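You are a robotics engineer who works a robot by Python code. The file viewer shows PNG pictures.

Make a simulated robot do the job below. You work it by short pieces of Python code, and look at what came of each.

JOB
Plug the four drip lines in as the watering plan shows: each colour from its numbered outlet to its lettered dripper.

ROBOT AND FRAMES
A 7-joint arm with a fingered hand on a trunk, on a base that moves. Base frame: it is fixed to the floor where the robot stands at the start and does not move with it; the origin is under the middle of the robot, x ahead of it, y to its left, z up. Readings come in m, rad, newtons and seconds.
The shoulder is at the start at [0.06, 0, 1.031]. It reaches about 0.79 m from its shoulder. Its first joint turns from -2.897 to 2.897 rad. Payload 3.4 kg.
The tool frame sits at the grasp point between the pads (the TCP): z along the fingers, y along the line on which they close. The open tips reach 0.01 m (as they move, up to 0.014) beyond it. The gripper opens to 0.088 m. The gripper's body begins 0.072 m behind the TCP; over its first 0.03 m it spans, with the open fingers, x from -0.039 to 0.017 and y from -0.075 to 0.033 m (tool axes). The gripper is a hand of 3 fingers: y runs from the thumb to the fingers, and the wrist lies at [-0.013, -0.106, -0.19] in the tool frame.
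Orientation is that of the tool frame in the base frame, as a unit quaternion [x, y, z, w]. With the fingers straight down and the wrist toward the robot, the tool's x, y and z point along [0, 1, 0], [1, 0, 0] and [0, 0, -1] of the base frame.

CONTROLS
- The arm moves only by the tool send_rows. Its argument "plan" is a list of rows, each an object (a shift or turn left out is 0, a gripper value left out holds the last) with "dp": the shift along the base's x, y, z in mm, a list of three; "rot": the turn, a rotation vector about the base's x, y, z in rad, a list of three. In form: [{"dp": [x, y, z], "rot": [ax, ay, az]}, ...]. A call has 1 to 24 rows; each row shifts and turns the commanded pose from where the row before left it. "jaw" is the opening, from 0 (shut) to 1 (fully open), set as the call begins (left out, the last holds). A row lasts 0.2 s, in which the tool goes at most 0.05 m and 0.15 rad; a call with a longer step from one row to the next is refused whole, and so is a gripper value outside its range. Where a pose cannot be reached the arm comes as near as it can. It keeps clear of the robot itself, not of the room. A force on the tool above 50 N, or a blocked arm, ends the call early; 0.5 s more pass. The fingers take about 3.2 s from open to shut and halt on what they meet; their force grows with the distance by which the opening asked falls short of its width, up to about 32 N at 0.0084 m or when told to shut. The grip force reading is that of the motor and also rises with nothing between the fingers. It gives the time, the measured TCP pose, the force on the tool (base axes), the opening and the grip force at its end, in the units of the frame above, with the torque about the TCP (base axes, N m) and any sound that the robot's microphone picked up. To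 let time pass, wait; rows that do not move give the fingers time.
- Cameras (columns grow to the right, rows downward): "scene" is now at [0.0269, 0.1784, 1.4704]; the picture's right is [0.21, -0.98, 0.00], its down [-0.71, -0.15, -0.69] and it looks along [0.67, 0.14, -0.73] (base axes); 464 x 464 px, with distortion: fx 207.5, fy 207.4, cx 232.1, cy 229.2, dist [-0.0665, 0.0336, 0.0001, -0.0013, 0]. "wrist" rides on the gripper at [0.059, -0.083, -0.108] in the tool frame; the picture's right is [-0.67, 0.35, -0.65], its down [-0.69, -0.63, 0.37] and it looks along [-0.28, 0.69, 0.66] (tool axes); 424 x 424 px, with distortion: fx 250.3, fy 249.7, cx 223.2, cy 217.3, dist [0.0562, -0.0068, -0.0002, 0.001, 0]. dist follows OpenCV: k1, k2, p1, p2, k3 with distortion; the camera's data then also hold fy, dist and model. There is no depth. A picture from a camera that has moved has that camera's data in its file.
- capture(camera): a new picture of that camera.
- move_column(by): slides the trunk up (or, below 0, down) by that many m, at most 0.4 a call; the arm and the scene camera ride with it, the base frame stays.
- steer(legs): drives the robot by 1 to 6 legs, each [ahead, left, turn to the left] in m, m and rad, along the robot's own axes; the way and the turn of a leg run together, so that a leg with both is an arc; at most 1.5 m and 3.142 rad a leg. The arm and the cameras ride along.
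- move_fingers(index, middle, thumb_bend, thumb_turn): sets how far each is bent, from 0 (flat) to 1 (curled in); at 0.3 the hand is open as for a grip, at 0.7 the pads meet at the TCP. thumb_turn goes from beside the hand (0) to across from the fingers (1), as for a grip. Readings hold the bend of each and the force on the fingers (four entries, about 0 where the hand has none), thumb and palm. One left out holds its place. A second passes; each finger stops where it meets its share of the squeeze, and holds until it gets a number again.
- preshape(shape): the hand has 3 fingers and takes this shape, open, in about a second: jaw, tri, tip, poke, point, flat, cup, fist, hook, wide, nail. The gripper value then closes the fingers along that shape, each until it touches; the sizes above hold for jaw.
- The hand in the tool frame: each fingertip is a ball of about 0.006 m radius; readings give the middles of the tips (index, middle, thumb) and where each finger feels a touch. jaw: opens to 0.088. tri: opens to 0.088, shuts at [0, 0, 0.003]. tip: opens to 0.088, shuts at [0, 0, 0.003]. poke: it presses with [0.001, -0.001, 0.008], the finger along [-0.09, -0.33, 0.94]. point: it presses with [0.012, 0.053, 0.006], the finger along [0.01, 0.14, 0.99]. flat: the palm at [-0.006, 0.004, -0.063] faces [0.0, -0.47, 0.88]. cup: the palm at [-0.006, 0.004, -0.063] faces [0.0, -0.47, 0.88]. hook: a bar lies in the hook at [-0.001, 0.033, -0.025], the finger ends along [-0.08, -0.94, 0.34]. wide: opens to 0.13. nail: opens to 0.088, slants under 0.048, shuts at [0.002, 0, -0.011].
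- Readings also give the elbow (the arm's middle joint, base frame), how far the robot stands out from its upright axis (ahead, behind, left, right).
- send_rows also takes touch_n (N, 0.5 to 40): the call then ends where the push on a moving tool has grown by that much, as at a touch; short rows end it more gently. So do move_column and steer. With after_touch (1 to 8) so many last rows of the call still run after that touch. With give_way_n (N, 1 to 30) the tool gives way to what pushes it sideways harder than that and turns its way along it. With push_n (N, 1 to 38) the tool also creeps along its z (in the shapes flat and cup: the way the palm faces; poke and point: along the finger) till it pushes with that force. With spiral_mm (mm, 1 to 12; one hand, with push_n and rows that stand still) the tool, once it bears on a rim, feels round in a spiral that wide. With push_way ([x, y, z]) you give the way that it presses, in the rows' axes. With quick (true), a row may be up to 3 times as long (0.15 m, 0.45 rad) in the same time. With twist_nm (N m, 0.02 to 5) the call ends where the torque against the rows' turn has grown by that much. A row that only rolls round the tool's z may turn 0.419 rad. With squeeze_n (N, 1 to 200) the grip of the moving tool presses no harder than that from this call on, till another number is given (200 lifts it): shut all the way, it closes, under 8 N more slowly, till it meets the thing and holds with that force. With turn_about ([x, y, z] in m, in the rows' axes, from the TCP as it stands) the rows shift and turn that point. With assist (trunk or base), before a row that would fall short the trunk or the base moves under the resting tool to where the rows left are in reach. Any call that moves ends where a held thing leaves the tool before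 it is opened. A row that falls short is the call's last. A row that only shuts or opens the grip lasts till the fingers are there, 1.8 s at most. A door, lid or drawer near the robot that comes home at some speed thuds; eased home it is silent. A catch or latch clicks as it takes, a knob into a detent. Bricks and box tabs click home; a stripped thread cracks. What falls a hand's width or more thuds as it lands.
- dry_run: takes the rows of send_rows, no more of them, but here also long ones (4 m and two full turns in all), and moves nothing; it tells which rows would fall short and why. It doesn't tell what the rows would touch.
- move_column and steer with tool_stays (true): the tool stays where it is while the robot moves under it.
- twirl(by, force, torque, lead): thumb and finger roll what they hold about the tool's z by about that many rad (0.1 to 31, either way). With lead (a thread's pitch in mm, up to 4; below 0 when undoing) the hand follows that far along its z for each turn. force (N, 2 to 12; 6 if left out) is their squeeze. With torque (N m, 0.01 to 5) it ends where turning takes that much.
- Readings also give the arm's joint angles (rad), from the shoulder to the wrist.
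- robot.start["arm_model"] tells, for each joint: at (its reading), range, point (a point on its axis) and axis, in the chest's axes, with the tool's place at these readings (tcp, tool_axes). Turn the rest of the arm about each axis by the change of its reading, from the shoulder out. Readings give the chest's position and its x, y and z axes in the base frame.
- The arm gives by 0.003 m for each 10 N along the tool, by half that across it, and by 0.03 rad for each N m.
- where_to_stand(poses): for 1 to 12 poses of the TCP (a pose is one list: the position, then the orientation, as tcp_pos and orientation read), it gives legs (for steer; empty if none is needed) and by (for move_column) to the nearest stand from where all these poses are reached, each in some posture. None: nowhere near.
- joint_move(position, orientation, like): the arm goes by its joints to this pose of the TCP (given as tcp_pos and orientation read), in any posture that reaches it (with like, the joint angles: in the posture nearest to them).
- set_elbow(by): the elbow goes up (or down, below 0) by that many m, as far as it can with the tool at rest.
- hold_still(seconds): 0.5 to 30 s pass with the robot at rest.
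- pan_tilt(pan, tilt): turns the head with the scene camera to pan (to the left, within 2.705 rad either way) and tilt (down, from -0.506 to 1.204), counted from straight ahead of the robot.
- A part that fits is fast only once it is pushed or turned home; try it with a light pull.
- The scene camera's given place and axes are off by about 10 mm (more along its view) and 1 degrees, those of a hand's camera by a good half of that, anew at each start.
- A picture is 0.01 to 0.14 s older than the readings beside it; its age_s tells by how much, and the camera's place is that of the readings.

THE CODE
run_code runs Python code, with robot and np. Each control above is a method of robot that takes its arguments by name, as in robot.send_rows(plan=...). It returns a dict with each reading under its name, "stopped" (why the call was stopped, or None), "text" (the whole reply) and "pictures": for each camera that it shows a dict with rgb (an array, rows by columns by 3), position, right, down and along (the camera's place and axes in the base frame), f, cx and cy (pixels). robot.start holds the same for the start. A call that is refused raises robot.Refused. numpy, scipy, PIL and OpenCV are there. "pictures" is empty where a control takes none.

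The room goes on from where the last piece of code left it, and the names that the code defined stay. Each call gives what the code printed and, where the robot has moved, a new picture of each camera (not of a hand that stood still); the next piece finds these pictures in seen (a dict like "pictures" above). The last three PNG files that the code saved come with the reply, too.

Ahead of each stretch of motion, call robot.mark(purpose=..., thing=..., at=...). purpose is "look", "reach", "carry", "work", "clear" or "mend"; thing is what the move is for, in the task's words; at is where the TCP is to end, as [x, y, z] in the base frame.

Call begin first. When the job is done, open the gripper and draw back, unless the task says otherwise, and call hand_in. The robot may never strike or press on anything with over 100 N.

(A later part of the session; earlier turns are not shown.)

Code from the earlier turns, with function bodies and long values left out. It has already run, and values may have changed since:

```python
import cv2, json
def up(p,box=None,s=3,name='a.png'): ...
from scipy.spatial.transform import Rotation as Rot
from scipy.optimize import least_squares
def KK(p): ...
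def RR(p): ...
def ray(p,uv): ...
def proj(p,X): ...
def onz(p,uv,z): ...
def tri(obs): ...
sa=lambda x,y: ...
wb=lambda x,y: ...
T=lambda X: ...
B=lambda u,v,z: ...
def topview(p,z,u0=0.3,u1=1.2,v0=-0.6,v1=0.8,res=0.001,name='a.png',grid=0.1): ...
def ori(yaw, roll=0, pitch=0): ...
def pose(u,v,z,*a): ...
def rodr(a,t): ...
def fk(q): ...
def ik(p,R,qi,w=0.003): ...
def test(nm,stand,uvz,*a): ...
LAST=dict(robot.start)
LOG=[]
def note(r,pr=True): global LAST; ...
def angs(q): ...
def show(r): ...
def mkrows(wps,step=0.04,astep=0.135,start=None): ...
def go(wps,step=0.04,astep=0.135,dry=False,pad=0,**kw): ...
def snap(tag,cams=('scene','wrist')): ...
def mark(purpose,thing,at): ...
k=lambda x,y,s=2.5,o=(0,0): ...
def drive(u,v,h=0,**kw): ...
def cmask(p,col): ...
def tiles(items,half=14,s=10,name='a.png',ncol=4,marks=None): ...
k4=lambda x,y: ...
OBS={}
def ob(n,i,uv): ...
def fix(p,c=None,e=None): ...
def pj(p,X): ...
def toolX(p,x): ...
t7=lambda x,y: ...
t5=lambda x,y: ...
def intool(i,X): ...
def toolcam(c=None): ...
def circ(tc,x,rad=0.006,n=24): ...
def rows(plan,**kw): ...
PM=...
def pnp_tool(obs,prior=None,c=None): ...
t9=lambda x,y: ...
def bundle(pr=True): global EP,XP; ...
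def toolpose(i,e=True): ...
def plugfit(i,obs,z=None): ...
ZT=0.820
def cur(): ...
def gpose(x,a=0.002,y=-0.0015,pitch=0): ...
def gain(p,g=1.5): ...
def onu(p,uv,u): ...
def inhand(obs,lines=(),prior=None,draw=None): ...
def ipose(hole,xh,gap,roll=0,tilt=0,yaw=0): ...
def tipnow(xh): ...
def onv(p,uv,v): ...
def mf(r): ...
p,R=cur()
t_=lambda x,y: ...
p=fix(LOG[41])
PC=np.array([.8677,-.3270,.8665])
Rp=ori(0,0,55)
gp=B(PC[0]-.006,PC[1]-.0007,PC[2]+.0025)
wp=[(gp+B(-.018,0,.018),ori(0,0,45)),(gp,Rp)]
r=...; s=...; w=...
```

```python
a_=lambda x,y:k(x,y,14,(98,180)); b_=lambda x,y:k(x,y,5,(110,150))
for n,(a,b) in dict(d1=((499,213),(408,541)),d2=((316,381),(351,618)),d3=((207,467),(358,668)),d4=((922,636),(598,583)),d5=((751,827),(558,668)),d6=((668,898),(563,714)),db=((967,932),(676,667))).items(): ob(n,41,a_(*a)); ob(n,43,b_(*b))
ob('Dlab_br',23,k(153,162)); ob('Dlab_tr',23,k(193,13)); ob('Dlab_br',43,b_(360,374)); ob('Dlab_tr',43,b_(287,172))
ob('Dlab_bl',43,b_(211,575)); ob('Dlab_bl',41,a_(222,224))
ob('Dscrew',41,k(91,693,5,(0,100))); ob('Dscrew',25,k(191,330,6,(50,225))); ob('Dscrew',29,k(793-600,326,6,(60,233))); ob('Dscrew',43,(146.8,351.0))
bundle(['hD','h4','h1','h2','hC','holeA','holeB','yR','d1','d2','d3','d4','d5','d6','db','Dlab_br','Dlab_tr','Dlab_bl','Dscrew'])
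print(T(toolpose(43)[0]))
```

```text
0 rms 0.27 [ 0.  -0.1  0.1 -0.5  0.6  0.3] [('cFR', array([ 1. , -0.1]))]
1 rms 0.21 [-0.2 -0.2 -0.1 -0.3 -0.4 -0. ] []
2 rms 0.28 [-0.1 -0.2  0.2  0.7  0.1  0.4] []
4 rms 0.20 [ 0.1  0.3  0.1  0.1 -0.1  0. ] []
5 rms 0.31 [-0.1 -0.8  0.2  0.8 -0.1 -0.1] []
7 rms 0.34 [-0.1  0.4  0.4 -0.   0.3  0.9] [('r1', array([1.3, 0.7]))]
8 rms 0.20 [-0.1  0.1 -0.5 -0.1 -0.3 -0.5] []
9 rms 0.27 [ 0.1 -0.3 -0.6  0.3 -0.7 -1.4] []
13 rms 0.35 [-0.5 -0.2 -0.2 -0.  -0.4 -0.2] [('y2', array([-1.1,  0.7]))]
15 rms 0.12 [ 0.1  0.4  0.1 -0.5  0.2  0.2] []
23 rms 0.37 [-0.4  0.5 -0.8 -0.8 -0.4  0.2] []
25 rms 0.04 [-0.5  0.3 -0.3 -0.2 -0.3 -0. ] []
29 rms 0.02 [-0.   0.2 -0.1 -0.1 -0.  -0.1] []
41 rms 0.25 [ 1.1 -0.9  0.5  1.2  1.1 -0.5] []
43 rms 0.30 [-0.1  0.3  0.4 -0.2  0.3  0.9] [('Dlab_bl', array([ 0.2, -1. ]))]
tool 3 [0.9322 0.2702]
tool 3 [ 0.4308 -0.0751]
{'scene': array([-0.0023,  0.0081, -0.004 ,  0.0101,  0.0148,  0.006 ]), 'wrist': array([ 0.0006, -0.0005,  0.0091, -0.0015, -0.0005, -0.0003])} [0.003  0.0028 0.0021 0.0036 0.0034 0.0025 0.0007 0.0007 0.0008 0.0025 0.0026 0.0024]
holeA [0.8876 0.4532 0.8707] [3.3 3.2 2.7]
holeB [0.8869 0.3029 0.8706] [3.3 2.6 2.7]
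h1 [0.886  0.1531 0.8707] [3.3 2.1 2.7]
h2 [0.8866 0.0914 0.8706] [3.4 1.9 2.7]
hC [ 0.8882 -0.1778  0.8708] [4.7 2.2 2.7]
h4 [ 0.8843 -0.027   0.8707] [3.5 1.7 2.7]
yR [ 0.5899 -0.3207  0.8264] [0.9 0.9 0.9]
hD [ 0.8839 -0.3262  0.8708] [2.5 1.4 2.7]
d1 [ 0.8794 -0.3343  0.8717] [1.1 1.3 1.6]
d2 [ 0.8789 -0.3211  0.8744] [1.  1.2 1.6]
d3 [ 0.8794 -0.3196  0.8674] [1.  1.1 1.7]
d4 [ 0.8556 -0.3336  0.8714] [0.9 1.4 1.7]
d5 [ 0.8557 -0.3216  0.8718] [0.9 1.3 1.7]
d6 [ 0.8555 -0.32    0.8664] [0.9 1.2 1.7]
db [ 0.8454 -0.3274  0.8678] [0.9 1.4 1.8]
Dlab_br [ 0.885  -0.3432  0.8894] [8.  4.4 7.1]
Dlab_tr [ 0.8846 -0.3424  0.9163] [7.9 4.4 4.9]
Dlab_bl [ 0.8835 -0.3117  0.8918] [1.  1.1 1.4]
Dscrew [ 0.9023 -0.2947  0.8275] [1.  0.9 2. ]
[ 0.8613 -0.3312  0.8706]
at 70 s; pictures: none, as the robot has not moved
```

```python
r=rows([(.4,1.8,0),(.3,1.7,0)]+[(0,0,0)]*6,jaw=0,squeeze_n=24)
s,w=snap('D regrip closed'); print(T(cur()[0]),r['fingertips'],r['wrist_torque'])
up(gain(w,1.2),(110,150,330,350),5,'b.png')
```

```text
>> mean force: [0.15, -0.35, 0.95]
  >> touch: [[0.0068, 0.0027, 0.0052], [-0.0078, 0.0041, 0.0026], [-0.0004, -0.0084, 0.0033]]
t 72.5 stop None | tcp uvz [ 0.8631 -0.3267  0.8705] yaw,roll,pitch [-0.1 -0.2 54.9] F [ 0.1 -0.4  1. ] w 0.0041 g 22.0 ff [9.2, 8.1, 0.1, 0.0, 16.1, 0.0]
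   q [-0.487, 1.035, -0.963, 1.847, 0.119, -0.295, 2.005] elb [ 0.543 -0.019  1.15 ] base [ 0.2616 -0.0991] 0.1 chest z 1.0313
log D regrip closed [44, 45]
[ 0.8625 -0.3284  0.8718] [[0.0086, 0.0039, 0.0042], [-0.0089, 0.0065, 0.004], [0.0007, -0.0112, 0.0023]] [0.04, -0.06, -0.02]
at 73 s; pictures: scene, wrist, b.png
```

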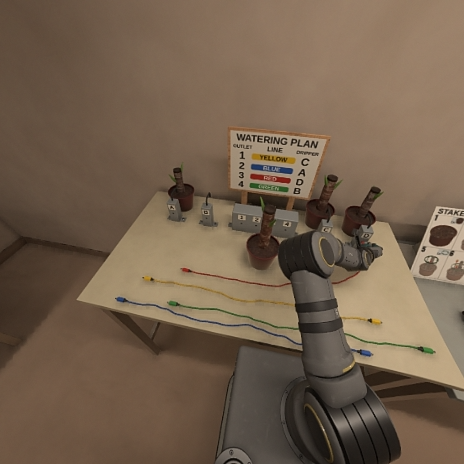

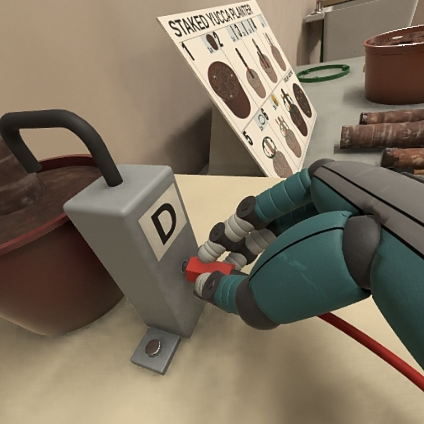

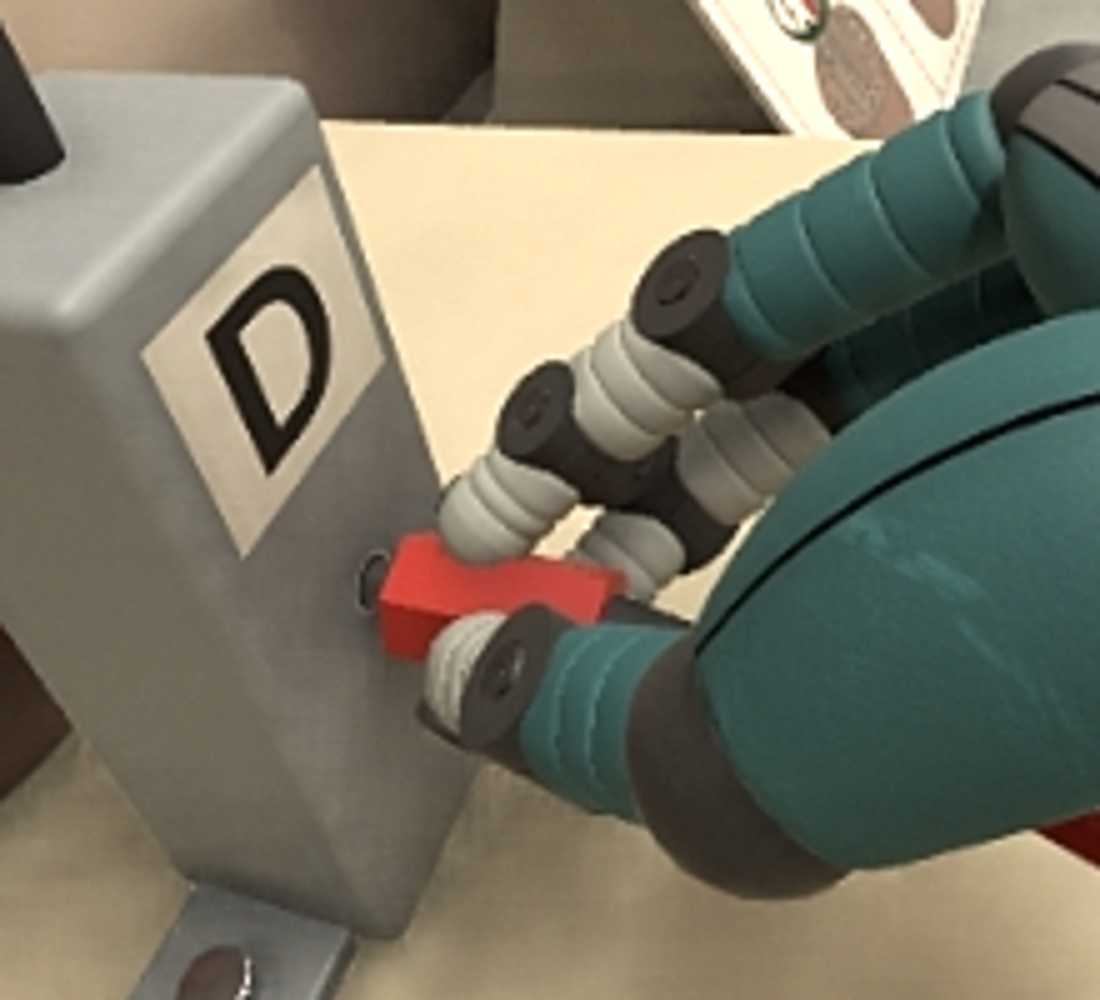

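```python
mark('work','red plug, press home in dripper D',gp+B(.005,0,0))
ids=[len(LOG)-1]
for i in range(5):
    r=rows([(1.5,0,0),(1.5,0,0),(1,0,0)]); w,=snap('D press',('wrist',)); ids.append(len(LOG)-1); F=T(np.array(r['contact_force'])); print(T(cur()[0]),r['wrist_torque'])
    if F[0]<-24 or r['stopped'] or T(cur()[0])[0]>0.870: break
tiles([(i,(200,268)) for i in ids],half=35,s=6,ncol=3)
```

```text
>> touch: [[0.0038, 0.0034, 0.0046], [-0.0028, 0.0045, 0.0028], [-0.0009, -0.0081, 0.0026]]
t 73.5 stop None | tcp uvz [ 0.8646 -0.3272  0.8712] yaw,roll,pitch [-0.3 -0.1 54.9] F [-5.3 -1.2  2.8] w 0.0041 g 23.9 ff [20.6, 17.5, 0.1, 0.0, 25.1, 0.0]
   q [-0.482, 1.035, -0.962, 1.84, 0.117, -0.29, 2.004] elb [ 0.544 -0.02   1.146] base [ 0.2615 -0.099 ] 0.1 chest z 1.0308
log D press [46]
[ 0.8643 -0.3281  0.8717] [0.03, -0.03, -0.03]
  >> touch: [[0.0031, 0.003, 0.0052], [-0.0088, 0.004, 0.0025], [-0.002, -0.0078, 0.0037]]
t 74.5 stop None | tcp uvz [ 0.8666 -0.3285  0.8739] yaw,roll,pitch [-0.1 -0.2 54.9] F [-11.3   0.8   5.9] w 0.0035 g 23.9 ff [14.6, 10.2, 0.0, 0.1, 24.4, 0.0]
   q [-0.476, 1.037, -0.958, 1.827, 0.117, -0.283, 2.002] elb [ 0.546 -0.021  1.147] base [ 0.2615 -0.099 ] 0.1 chest z 1.0314
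log D press [47]
[ 0.8664 -0.3288  0.8723] [0.05, -0.05, 0.04]
  >> touch: [[0.0022, 0.003, 0.0048], [-0.0087, 0.0041, 0.003], [-0.0025, -0.008, 0.0033]]
t 75.5 stop None | tcp uvz [ 0.8669 -0.3261  0.8742] yaw,roll,pitch [-0.2 -0.2 54.8] F [-16.1   1.5   6.2] w 0.0034 g 24.5 ff [15.4, 9.5, 0.0, 0.0, 25.1, 0.0]
   q [-0.475, 1.038, -0.958, 1.819, 0.119, -0.272, 2.0] elb [ 0.544 -0.025  1.147] base [ 0.2615 -0.099 ] 0.1 chest z 1.0316
log D press [48]
[ 0.8656 -0.329   0.8731] [0.05, -0.02, 0.05]
  >> touch: [[0.0029, 0.0032, 0.0066], [-0.0082, 0.0043, 0.0028], [-0.0023, -0.0075, 0.002]]
  >> heard: snap
t 76.3 stop None | tcp uvz [ 0.8701 -0.3272  0.8732] yaw,roll,pitch [-0.  -0.2 54.9] F [-15.3   2.3   7.6] w 0.0046 g 24.4 ff [17.6, 8.1, 0.0, 0.0, 26.1, 0.0]
   q [-0.469, 1.047, -0.956, 1.798, 0.124, -0.262, 1.998] elb [ 0.548 -0.021  1.145] base [ 0.2616 -0.0991] 0.1 chest z 1.0317
log D press [49]
[ 0.8712 -0.329   0.8739] [0.06, 0.02, 0.0]
at 76 s; pictures: scene, wrist, a.png
```

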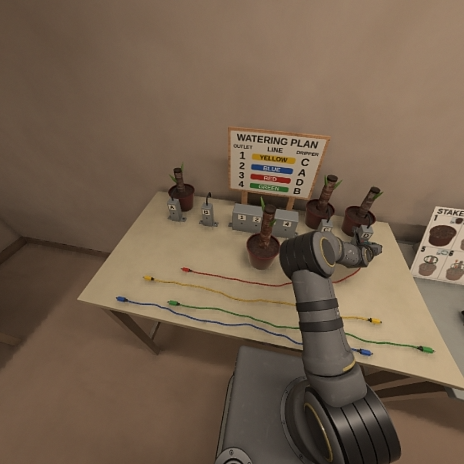

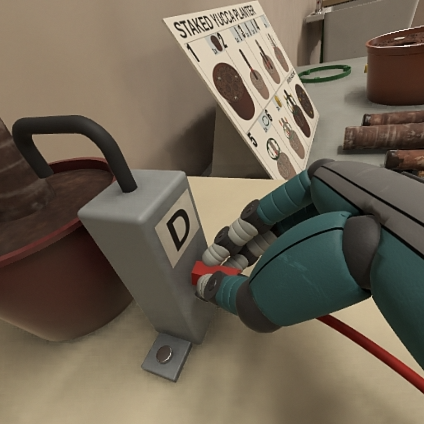

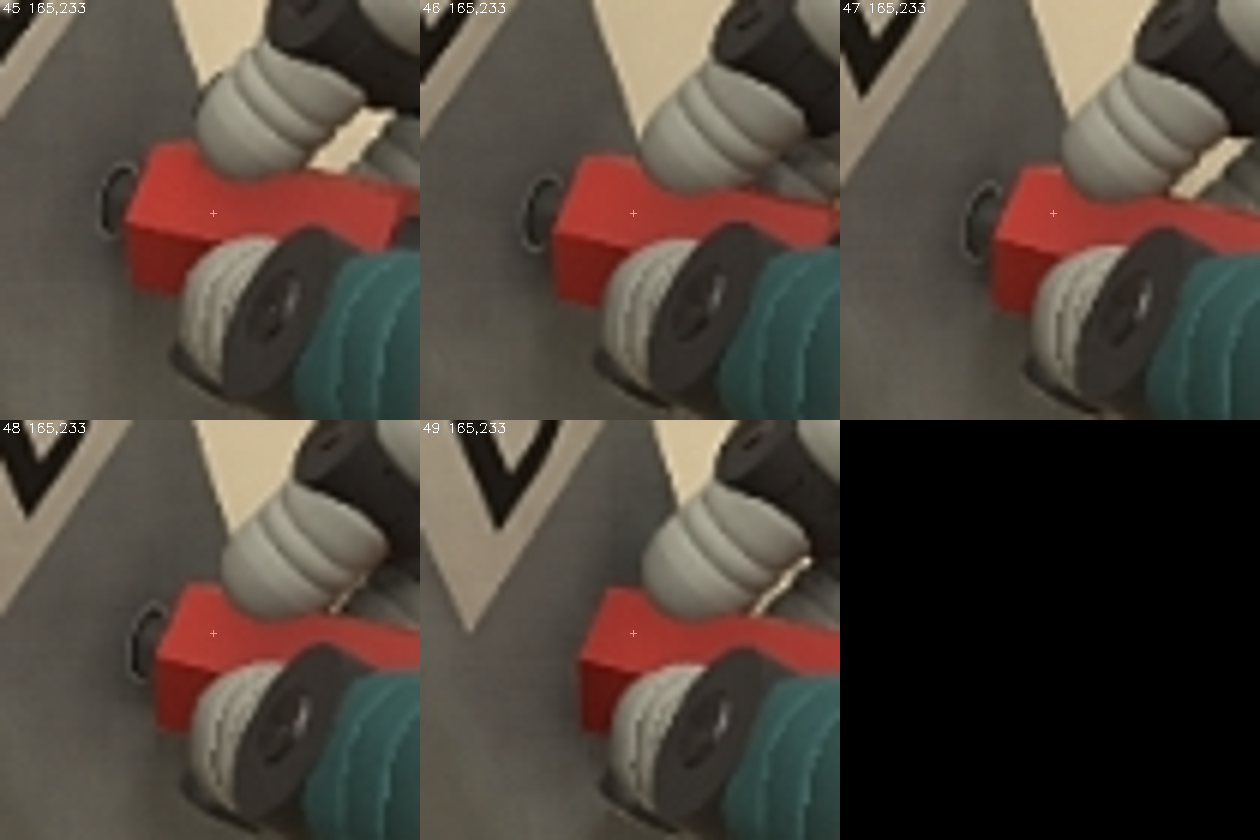

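```python
r=rows([(-3,0,0),(-4,0,0),(-4,0,0),(-2.5,0,0)])
print(T(cur()[0])); w,=snap('D pull',('wrist',))
tiles([(len(LOG)-1,(200,268))],half=45,s=8,ncol=1)
```

```text
>> touch: [[0.0022, 0.0027, 0.0052], [-0.0084, 0.0039, 0.0035], [-0.0011, -0.0085, 0.0023]]
t 77.5 stop None | tcp uvz [ 0.8697 -0.3266  0.8731] yaw,roll,pitch [ 0.4 -0.4 55.3] F [ 4.7 -2.2  7.2] w 0.0046 g 24.2 ff [16.7, 7.0, 0.0, 0.1, 19.6, 0.0]
   q [-0.478, 1.038, -0.958, 1.827, 0.129, -0.291, 1.995] elb [ 0.542 -0.02   1.144] base [ 0.2618 -0.0991] 0.1 chest z 1.0316
[ 0.8684 -0.3277  0.873 ]
log D pull [50]
at 78 s; pictures: scene, wrist, a.png
```

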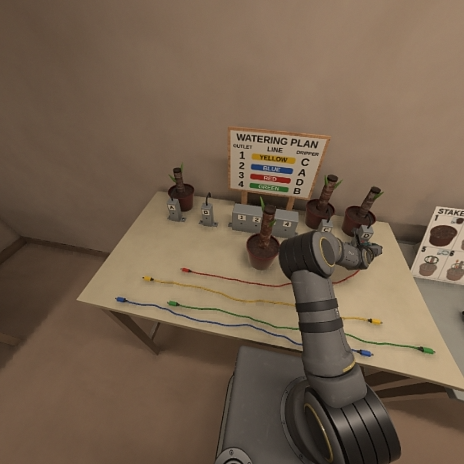

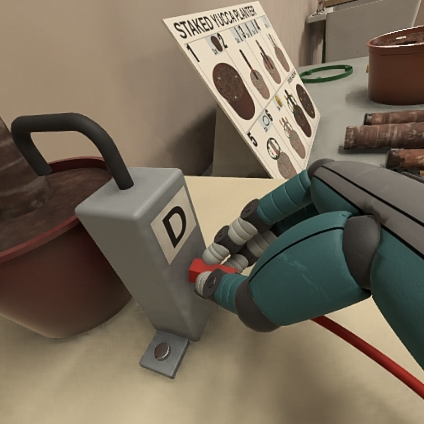

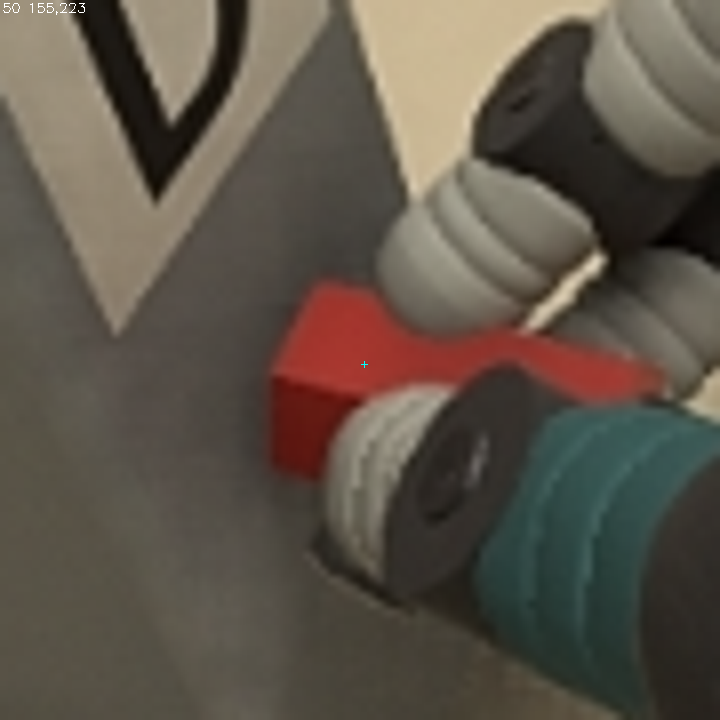

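```python
mark('clear','red plug in dripper D',B(.84,-.327,.895))
r=rows([(1.2,0,.5),(0,0,0),(0,0,0),(0,0,0)],jaw=0.36)
g,Rg=gpose([.5899,-.3207,-90],a=0.0015,y=-0.001)
wp=[(B(.835,-.328,.90),ori(0,0,38)),(B(.75,-.33,.91),ori(-15,0,5)),(g+[0,0,.04],Rg)]
r=go(wp,step=0.03,astep=0.13,dry=True)
if 'every row' in r['text'] and LAST['gripper_width']>0.02:
    mark('reach','yellow line, right plug',g)
    r=go(wp,step=0.03,astep=0.13)
    s,w=snap('over yR'); print(T(cur()[0]),T(g))
    c=pj(fix(w),XP['yR'])[0]; tiles([(len(LOG)-1,c)],half=40,s=10,ncol=1,marks=[[pj(fix(w),XP['y%d'%i])[0] for i in range(1,7)]])
```

```text
>> mean force: [0.72, -0.14, 1.41]
t 78.9 stop None | tcp uvz [ 0.867  -0.3253  0.8708] yaw,roll,pitch [ 0.  -0.1 54.8] F [-0.1 -0.3  0.1] w 0.033 g 0.0 ff [0.1, 0.0, 0.0, 0.1, 0.1, 0.0]
   q [-0.48, 1.038, -0.956, 1.829, 0.127, -0.286, 1.993] elb [ 0.544 -0.019  1.148] base [ 0.2615 -0.099 ] 0.1 chest z 1.0316
19 every row is in reach
fingertips at the last pose, as now bent (base frame): [[0.649, -0.059, 0.867], [0.644, -0.046, 0.867], [0.689, -0.035, 0.869]]
  >> joints allow a turn about the tool's z of: [1.396, -4.363]
t 83.1 stop None | tcp uvz [ 0.5894 -0.3172  0.8723] yaw,roll,pitch [-89.8   0.2   0. ] F [0.1 0.2 0.6] w 0.0329 g 0.0 ff [0.0, 0.0, 0.0, 0.0, 0.1, 0.0]
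   q [-0.234, 0.785, -0.953, 1.733, 0.209, 1.436, 2.334] elb [ 0.521 -0.083  1.203] base [ 0.2616 -0.0991] 0.1 chest z 1.032
log over yR [51, 52]
[ 0.5891 -0.3186  0.8715] [ 0.5889 -0.3192  0.83  ]
at 83 s; pictures: scene, wrist, a.png
```

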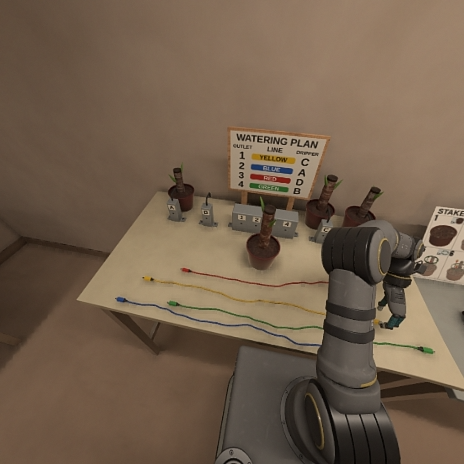

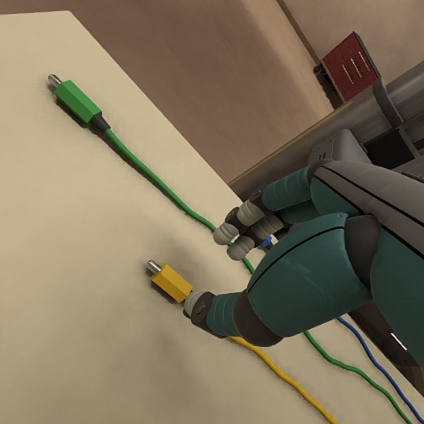

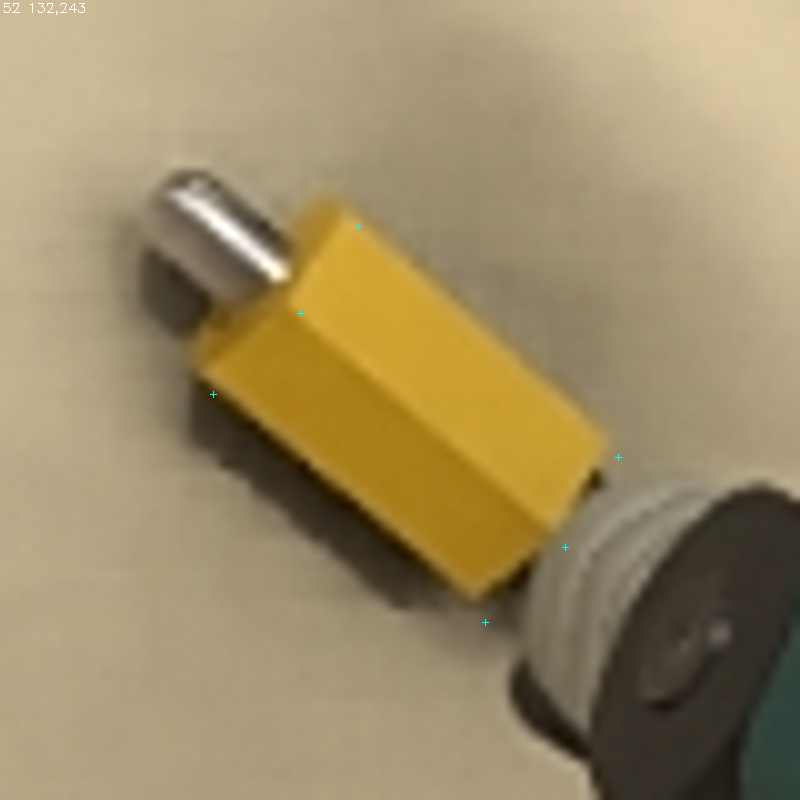

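```python
def grab(x,thing,a=0.002,y=-0.001,sq=12,pitch=0,purpose='reach'):
    g,Rg=gpose(x,a,y,pitch); mark(purpose,thing,g)
    p,_=cur(); g=g+[0,0,0.0]
    plan=mkrows([(g+[0,0,.012],Rg),(g+[0,0,.003],Rg)],step=0.011,astep=0.06)+[{'dp':[0,0,-2.]},{'dp':[0,0,-1.3]}]
    r=note(robot.send_rows(plan=plan))
    for i in range(3):
        if sum(r['finger forces'])<0.6: r=rows([(0,0,-1.5)])
    F=sum(r['finger forces']); dz=-(5.5-F)/3.6
    r=rows([(0,0,dz)]+[(0,0,0)]*7,jaw=0,squeeze_n=sq)
    w,=snap('closed '+thing,('wrist',)); print(T(cur()[0]),T(g),r['fingertips'])
    tiles([(len(LOG)-1,(210,262))],half=45,s=10,ncol=1)
    return r
t_=lambda x,y:k(x,y,10,(132,243))
x=plugfit(52,{1:t_(347,203),2:t_(289,289),3:t_(200,373),4:t_(612,441),5:t_(555,526),6:t_(476,602),'t':t_(175,195)})
r=grab(x,'yellow line, right plug',a=0.0015)
```

```text
plug u,v,yaw [  0.589   -0.3214 -90.6487] rms 0.40
t 84.8 stop None | tcp uvz [ 0.587  -0.3187  0.8297] yaw,roll,pitch [-90.8   0.   -0.2] F [ 0.1 -0.6  3. ] w 0.0333 g 0.1 ff [0.9, 2.1, 0.0, 0.1, 0.2, 0.0]
   q [-0.185, 0.88, -0.892, 1.735, 0.274, 1.356, 2.344] elb [ 0.537 -0.088  1.18 ] base [ 0.2616 -0.0991] 0.1 chest z 1.0321
  >> mean force: [0.4, -0.94, 4.27]
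  >> touch: [[0.0043, 0.0048, 0.0039], [-0.0093, 0.0037, 0.0015], [-0.0005, -0.0101, 0.0041]]
t 88.2 stop None | tcp uvz [ 0.5875 -0.3178  0.8285] yaw,roll,pitch [-90.8   0.2  -0.1] F [ 0.4 -1.2  5. ] w 0.0102 g 11.7 ff [8.8, 3.3, 0.1, 0.1, 10.6, 0.0]
   q [-0.185, 0.88, -0.892, 1.733, 0.274, 1.356, 2.344] elb [ 0.537 -0.088  1.18 ] base [ 0.2616 -0.0991] 0.1 chest z 1.032
log closed yellow line, right plug [53]
[ 0.5881 -0.3204  0.8297] [ 0.588  -0.3199  0.83  ] [[0.0041, 0.0082, 0.0022], [-0.0106, 0.008, 0.002], [0.0004, -0.0141, 0.0013]]
at 88 s; pictures: scene, wrist, a.png
```

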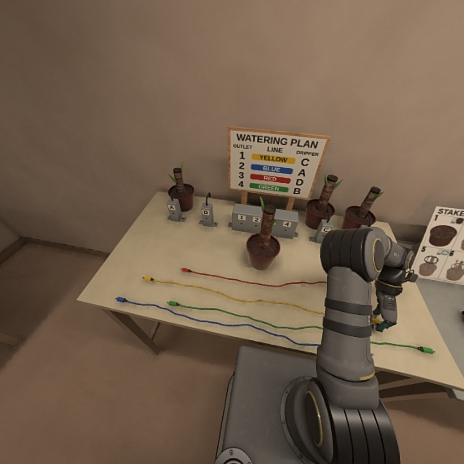

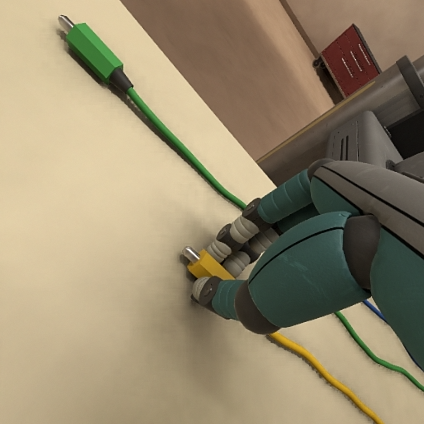

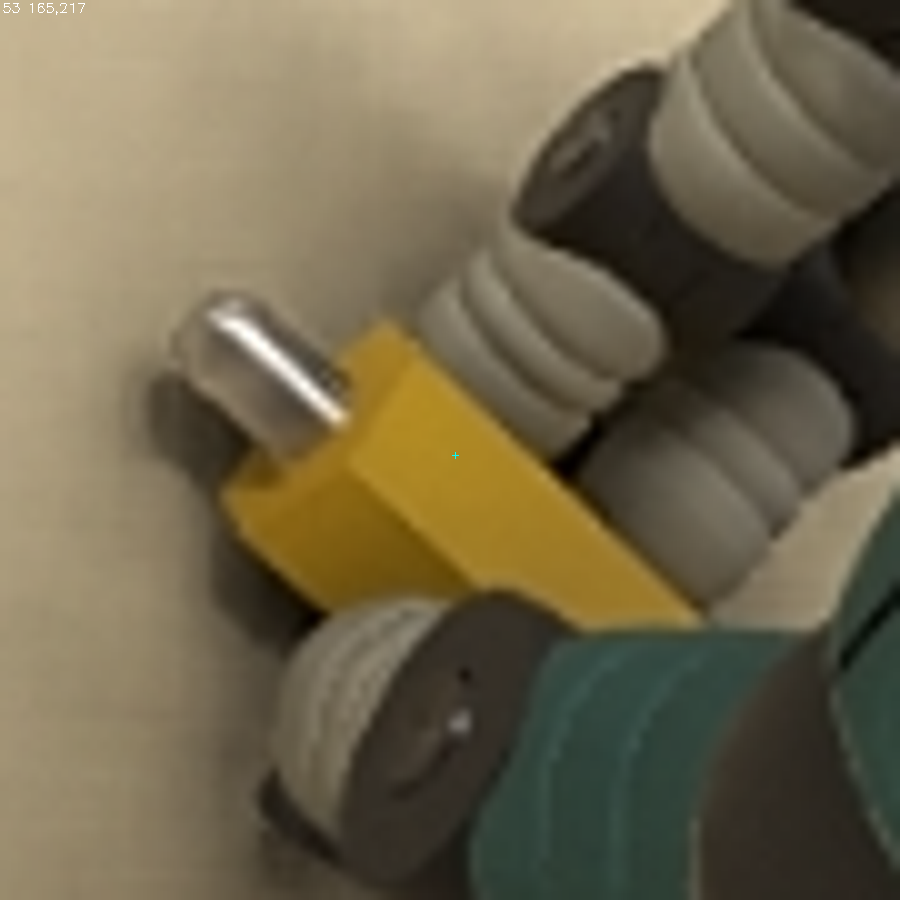

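```python
mark('carry','yellow line, right plug to dripper C',B(.87,-.177,.872))
p,R=cur()
r=go([(p+[0,0,.018],R),(B(.66,-.27,.876),ori(-55)),(B(.772,-.177,.878),ori(0))],step=0.018,astep=0.11)
s,w=snap('before C'); i=len(LOG)-1; print(T(cur()[0]))
tiles([(i,(32,110)),(i,(32,155)),(gain(LOG[i],1.4),(205,260)),(i,(50,40))],half=32,s=10,ncol=2)
```

```text
>> touch: [[0.0042, 0.0035, 0.0016], [-0.0079, 0.0037, 0.0014], [-0.0003, -0.0097, 0.0031]]
  >> joints allow a turn about the tool's z of: [1.745, -1.222]
t 92.5 stop None | tcp uvz [ 0.7699 -0.1767  0.8788] yaw,roll,pitch [ 0.2 -0.2  0.3] F [ 1.1  0.  -0.1] w 0.0107 g 11.9 ff [6.7, 3.0, 0.0, 0.1, 9.3, 0.0]
   q [-0.639, 0.703, -0.737, 1.669, -0.248, 0.942, 1.749] elb [ 0.487 -0.012  1.214] base [ 0.2616 -0.0991] 0.1 chest z 1.032
log before C [54, 55]
[ 0.7687 -0.1787  0.8777]
at 93 s; pictures: scene, wrist, a.png
```

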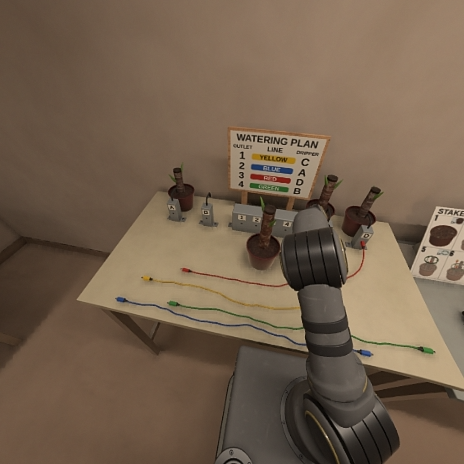

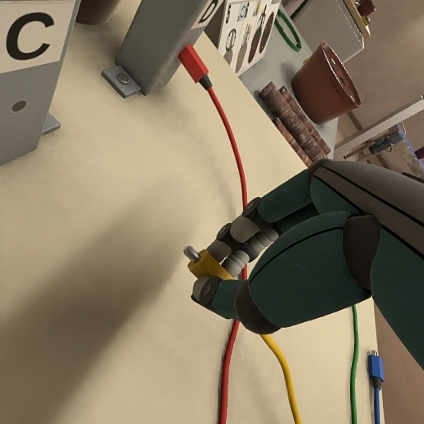

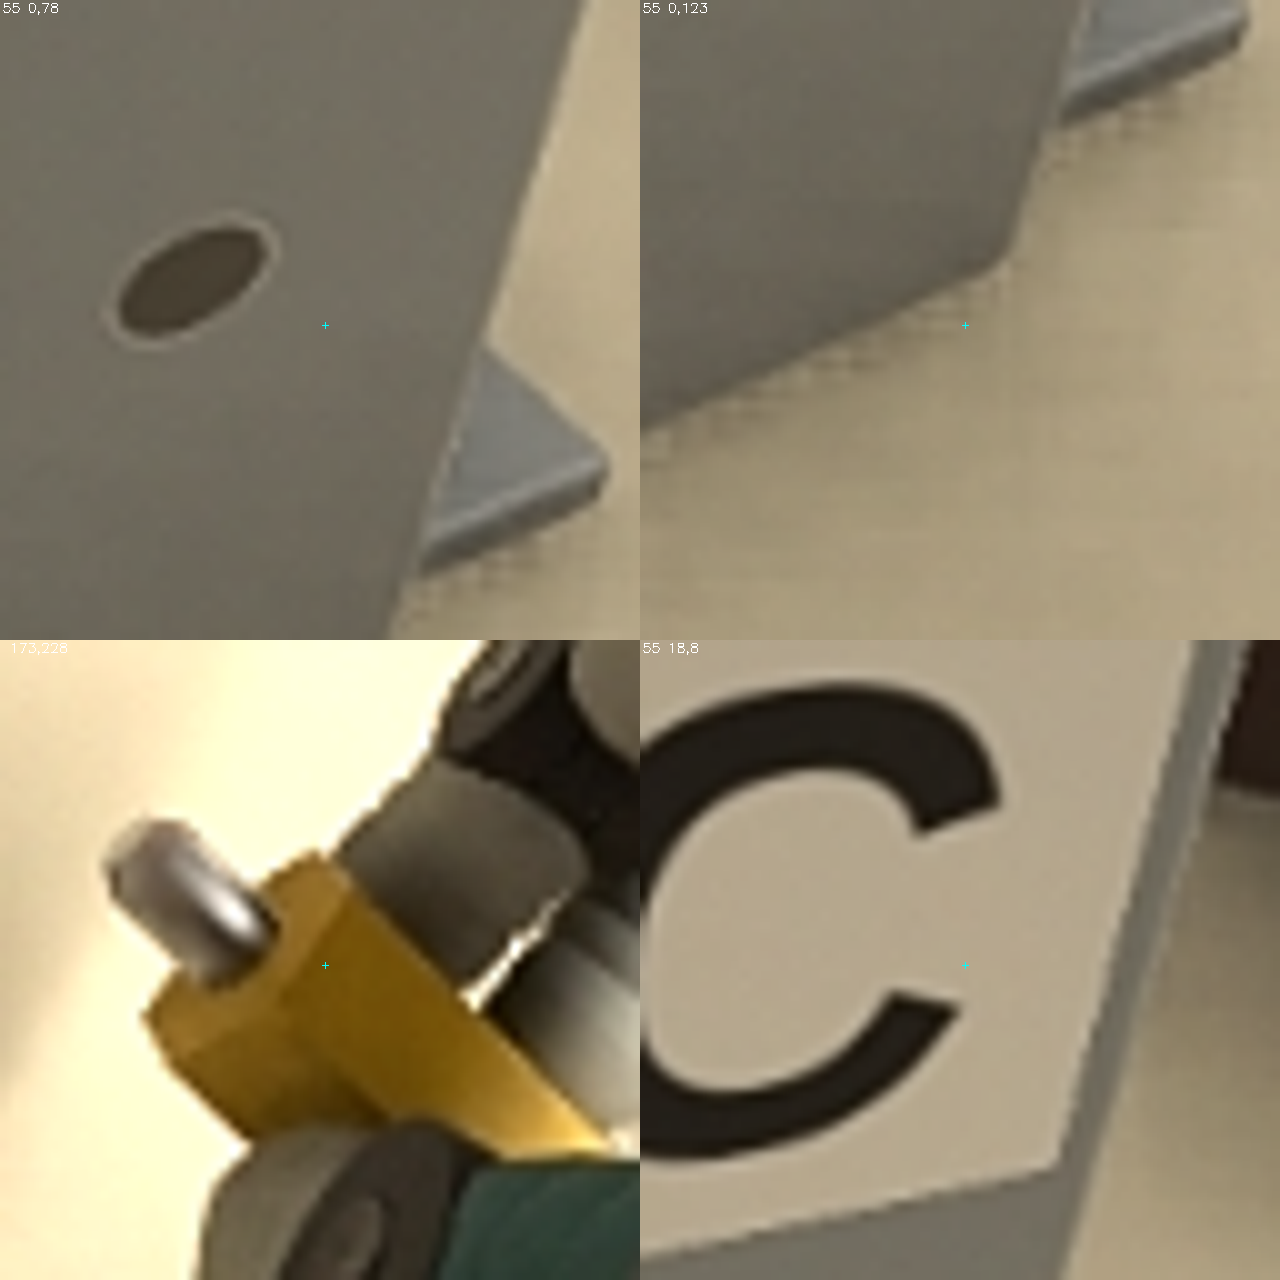

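```python
ob('hC',55,k(192,282,10,(0,78)))
for i,n,e in ((23,'hD',[(0,468),(365,288)]),(55,'hC',[(0,433),(360,261)])):
    p=fix(LOG[i]); a,b=[T(onz(p,k(*c,10,(0,123)),ZT)) for c in e]; uf=(a[0]+b[0])/2; print(a,b,'hole',T(onu(p,OBS[n][i],uf)),T(onz(p,OBS[n][i],.868)))
t_=lambda x,y:k(x,y-640,10,(173,228))
o={0:t_(322,849),1:t_(356,892),2:t_(282,996),3:t_(175,1068),7:t_(140,1017),'t':t_(130,848)}
ln=[((1,4),t_(610,1150)),((1,4),t_(470,1008)),((2,5),t_(400,1118)),((3,6),t_(250,1143))]
inhand(o,ln); xh=inhand(o,ln,{1:(-.0029,.0003),5:(np.radians(0),np.radians(2))})
```

```text
[ 0.8855 -0.3246  0.82  ] [ 0.8855 -0.3467  0.82  ] hole [ 0.8855 -0.3296  0.8673] [ 0.8852 -0.3291  0.868 ]
[ 0.8849 -0.1743  0.82  ] [ 0.885 -0.196  0.82 ] hole [ 0.8849 -0.1789  0.867 ] [ 0.8844 -0.1782  0.868 ]
centre [ 1.2 -3.7  2.1] rpy [-8.7  3.9  0.2] sd [0.5 0.9 1.2] [1.2 1.3 1.1] tip [21.  -3.7  0.8] res [-1.  -0.5 -0.4 -1.5 -0.5  0.5 -1.3 -0.2  0.1  0.4  3.1  1.1  0.   0.7 -0.2 -0.6]
centre [ 0.8 -3.   3.1] rpy [-8.9  4.  -0.1] sd [0.3 0.3 0.4] [1.1 1.2 0.9] tip [20.6 -3.   1.7] res [-1.2 -0.4 -0.7 -1.3 -0.5  0.5 -1.1 -0.3  0.3  0.1  3.2  1.3 -0.   0.4 -0.1 -0.1 -0.3 -0.1]
at 93 s; pictures: none, as the robot has not moved
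```

```python
HC=np.array([.8835,-.178,.8675]); xh[1]-=.0001; xh[2]-=.0002
a,Ra=ipose(HC,xh,0.004,tilt=1.5); a0,_=ipose(HC,xh,0.02,tilt=1.5)
r=go([(a0,Ra),(a,Ra)],step=0.012)
tp,ax=tipnow(xh); print(tp,ax)
w,=snap('at C',('wrist',)); i=len(LOG)-1
up(gain(w,1.2),(40,100,320,340),4,'b.png')
```

```text
>> touch: [[0.0046, 0.0039, 0.0023], [-0.0091, 0.0048, 0.0018], [0.0004, -0.0104, 0.0039]]
  >> joints allow a turn about the tool's z of: [0.349, -2.967]
t 94.8 stop None | tcp uvz [ 0.8604 -0.1779  0.8693] yaw,roll,pitch [-0.  -0.1 -2.4] F [ 0.1  0.  -0.1] w 0.0106 g 11.6 ff [6.4, 3.0, 0.1, 0.0, 9.0, 0.1]
   q [-0.356, 1.065, -0.613, 0.988, -0.126, 1.234, 1.616] elb [ 0.554 -0.035  1.134] base [ 0.2616 -0.0991] 0.1 chest z 1.032
[ 0.883  -0.1772  0.8657] [0.9997 0.002  0.0261]
log at C [56]
at 95 s; pictures: scene, wrist, b.png
```

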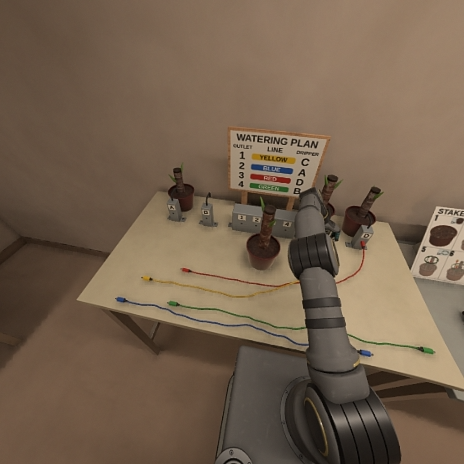

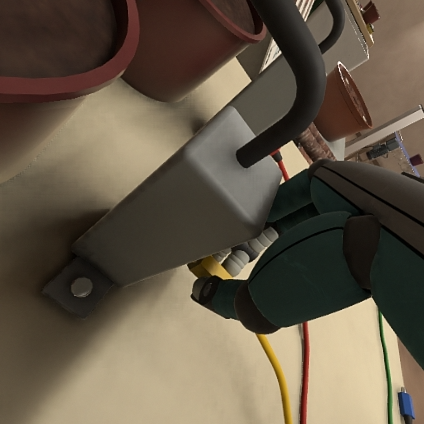

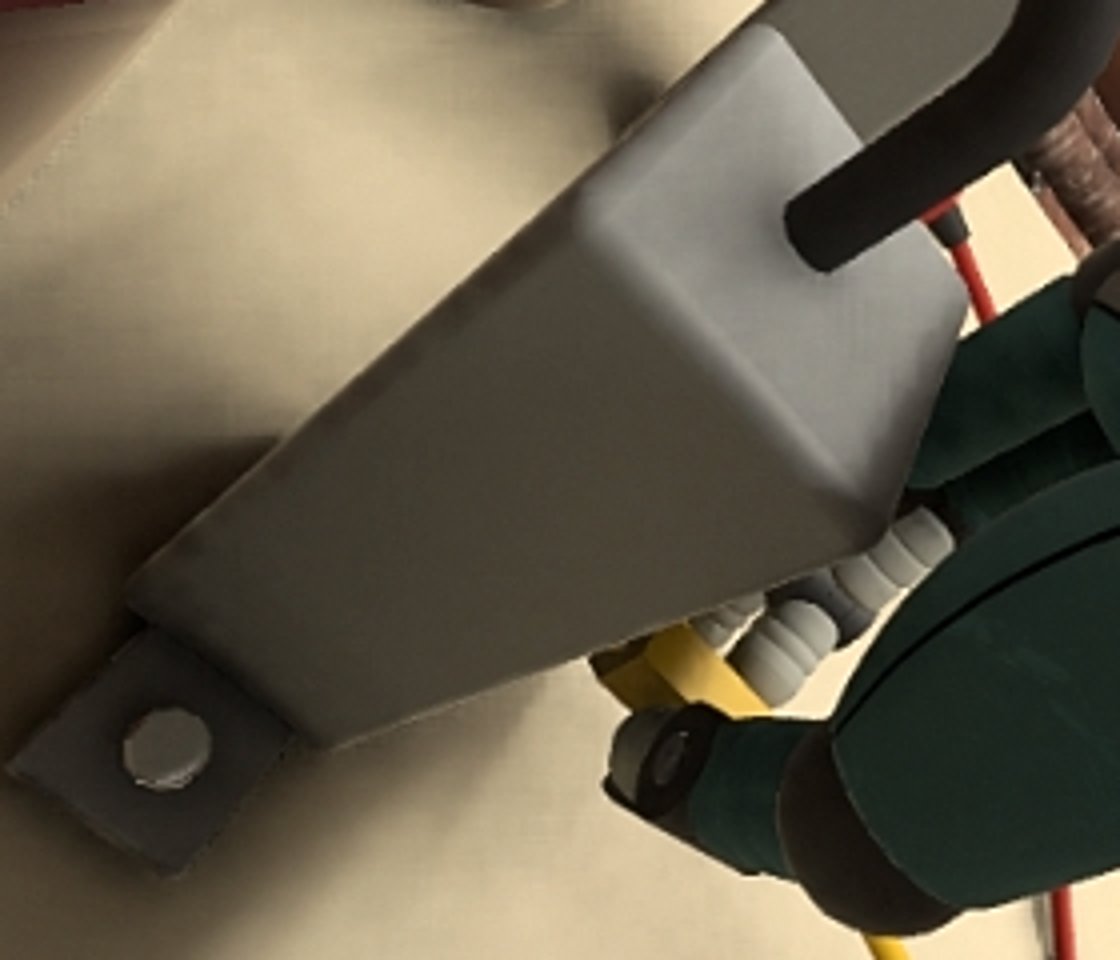

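```python
t_=lambda x,y:k(x,y,4,(40,100))
p=fix(LOG[25]); DM={'screw':onz(p,t_(166,720),.826),'tube':onz(p,t_(731,203),.923),'foot':onz(p,t_(327,742),.82),'fr':onz(p,t_(917,275),.922)}
def locate(i,model,obs):
    p=fix(LOG[i]); M=np.array([model[n] for n in obs]); uv=np.array(list(obs.values()))
    d0=onz(p,uv[0],M[0][2])-M[0]
    so=least_squares(lambda d:(pj(p,M+d)-uv).ravel(),d0,x_scale=.001); print('shift',T(so.x),'res',so.fun.round(1)); return so.x
def tipin(i,xh):
    p,R=toolpose(i,False); Rh=Rot.from_euler('xyz',xh[3:]); return p+R.apply(Rh.apply(PM['t'])+xh[:3])
d=locate(56,DM,{'screw':t_(167,746),'tube':t_(805,247),'foot':t_(329,750),'fr':t_(967,300)})
print('tip in D frame',T(tipin(56,xh)-d),'hole (0.8835,-0.3288,0.867)')
```

```text
shift [0.0026 0.15   0.0004] res [ 0.2  0.1 -0.5 -0.1  0.3  0.4  0.2 -0.2]
tip in D frame [ 0.8804 -0.3272  0.8653] hole (0.8835,-0.3288,0.867)
at 95 s; pictures: none, as the robot has not moved
```

```python
def track(i0,i1,uvs,h=11,sr=22):
    g0=np.asarray(LOG[i0]['rgb']).astype(np.float32).mean(2); g1=np.asarray(LOG[i1]['rgb']).astype(np.float32).mean(2); out={}
    for n,(uv,pred) in uvs.items():
        t=cv2.getRectSubPix(g0,(2*h+1,2*h+1),tuple(map(float,uv))); a=cv2.getRectSubPix(g1,(2*(h+sr)+1,)*2,tuple(map(float,pred)))
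        c=cv2.matchTemplate(a,t,cv2.TM_CCOEFF_NORMED); _,m,_,(x,y)=cv2.minMaxLoc(c)
        if 0<x<2*sr and 0<y<2*sr and m>0.8:
            dx=.5*(c[y,x-1]-c[y,x+1])/(c[y,x-1]-2*c[y,x]+c[y,x+1]); dy=.5*(c[y-1,x]-c[y+1,x])/(c[y-1,x]-2*c[y,x]+c[y+1,x]); out[n]=np.array(pred)+[x-sr+dx,y-sr+dy]
    return out
REF={'i':56,'obs':{'screw':t_(167,746),'tube':t_(805,247),'foot':t_(329,750)},'d':d,'model':DM}
def reloc(tag):
    w,=snap(tag,('wrist',)); i=len(LOG)-1; p=fix(w)
    o=track(REF['i'],i,{n:(uv,pj(p,REF['model'][n]+REF['d'])[0]) for n,uv in REF['obs'].items()},sr=14)
    if len(o)<2: print('no track'); return None
    d=locate(i,REF['model'],o); t=T(tipin(i,xh)-d); print('tip in model frame',t); return t
mark('work','yellow line, plug into dripper C',ipose(HC,xh,-0.008)[0])
r=rows([(.8,-1.3,1.6)]+[(1.5,0,0)]*7,touch_n=4)
t=reloc('C touch')
```

```text
>> touch: [[0.0051, 0.0039, 0.0013], [-0.0102, 0.0049, 0.0033], [0.0007, -0.0102, 0.0029]]
  >> stopped in row 7: the force on the tool changed by as much as was asked; the commanded pose now lies on the row's line, as far along as the tool got
t 96.6 stop stopped in row 7: the force on the tool changed by as much as was asked; the commanded pose now lies on the row's line, as far along as the tool got | tcp uvz [ 0.8669 -0.1793  0.87  ] yaw,roll,pitch [ 0.1  0.  -2.2] F [-2.5  1.2 -0.7] w 0.0098 g 11.5 ff [4.6, 3.9, 0.1, 0.0, 10.0, 0.0]
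   q [-0.335, 1.084, -0.609, 0.937, -0.122, 1.253, 1.606] elb [ 0.561 -0.042  1.132] base [ 0.2616 -0.0991] 0.1 chest z 1.0307
log C touch [57]
shift [ 0.0019  0.1518 -0.0001] res [-0.8  0.9 -0.6 -0.4  1.8 -0.4]
tip in model frame [ 0.8856 -0.3294  0.8672]
at 97 s; pictures: scene, wrist
```

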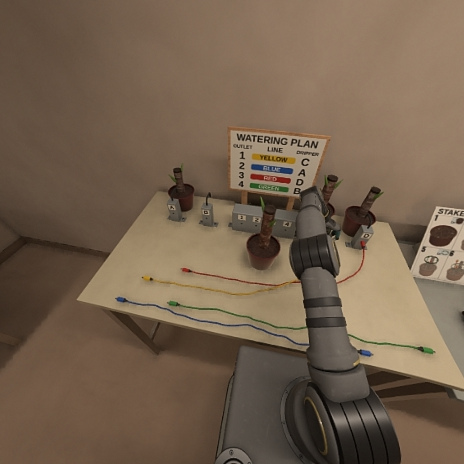

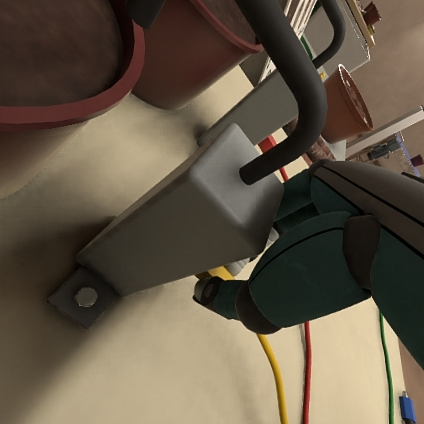

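```python
def heard(r): return [l for l in r['text'].split('\n') if l.startswith('heard')]
r=rows([(1,.5,0),(1.5,0,0),(2,0,0),(2,0,0),(2,0,0),(1.5,0,0)],jaw=0,squeeze_n=28); tot=10
t=reloc('C push'); print(r['fingertips'])
for i in range(4):
    F=T(np.array(r['contact_force']))
    if heard(r) or r['stopped'] or F[0]<-25 or F[0]>-6 or r['fingertips'][2][0]<-.0065: break
    r=rows([(1.5,0,0),(1.5,0,0)]); tot+=3; t=reloc('C push'); print(r['fingertips'])
up(gain(LOG[-1],1.3),(140,190,300,330),6,'b.png')
```

```text
>> touch: [[0.0049, 0.0041, 0.002], [-0.0067, 0.0063, 0.0024], [-0.0037, -0.0074, 0.0021]]
t 98.5 stop None | tcp uvz [ 0.8707 -0.1785  0.8722] yaw,roll,pitch [-0.  -0.3 -1.8] F [-22.   -1.3   0.8] w 0.0063 g 28.1 ff [15.6, 10.2, 0.1, 0.0, 33.6, 0.1]
   q [-0.318, 1.115, -0.606, 0.88, -0.119, 1.274, 1.607] elb [ 0.565 -0.043  1.122] base [ 0.2613 -0.0991] 0.1 chest z 1.0327
log C push [58]
shift [ 0.0033  0.1517 -0.0006] res [-1.6 -0.  -1.9 -1.6  5.   2.6]
tip in model frame [ 0.8891 -0.3292  0.8678]
[[0.0055, 0.006, 0.0027], [-0.0062, 0.0087, 0.0035], [-0.005, -0.0109, 0.0018]]
  >> touch: [[0.0043, 0.0045, 0.0018], [-0.0074, 0.0058, 0.0027], [-0.0048, -0.0076, 0.002]]
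t 99.2 stop None | tcp uvz [ 0.8727 -0.1803  0.8703] yaw,roll,pitch [ 0.1 -0.1 -1.6] F [-31.3   0.5   1.4] w 0.0063 g 28.2 ff [16.2, 10.2, 0.1, 0.0, 40.3, 0.0]
   q [-0.314, 1.122, -0.604, 0.867, -0.117, 1.272, 1.611] elb [ 0.563 -0.041  1.12 ] base [ 0.2615 -0.099 ] 0.1 chest z 1.0314
log C push [59]
shift [0.0027 0.1512 0.    ] res [-1.8 -0.1 -1.9 -1.6  5.3  2.8]
tip in model frame [ 0.8905 -0.3293  0.8681]
[[0.0055, 0.006, 0.0027], [-0.0061, 0.0087, 0.0038], [-0.0053, -0.0108, 0.0016]]
at 99 s; pictures: scene, wrist, b.png
```

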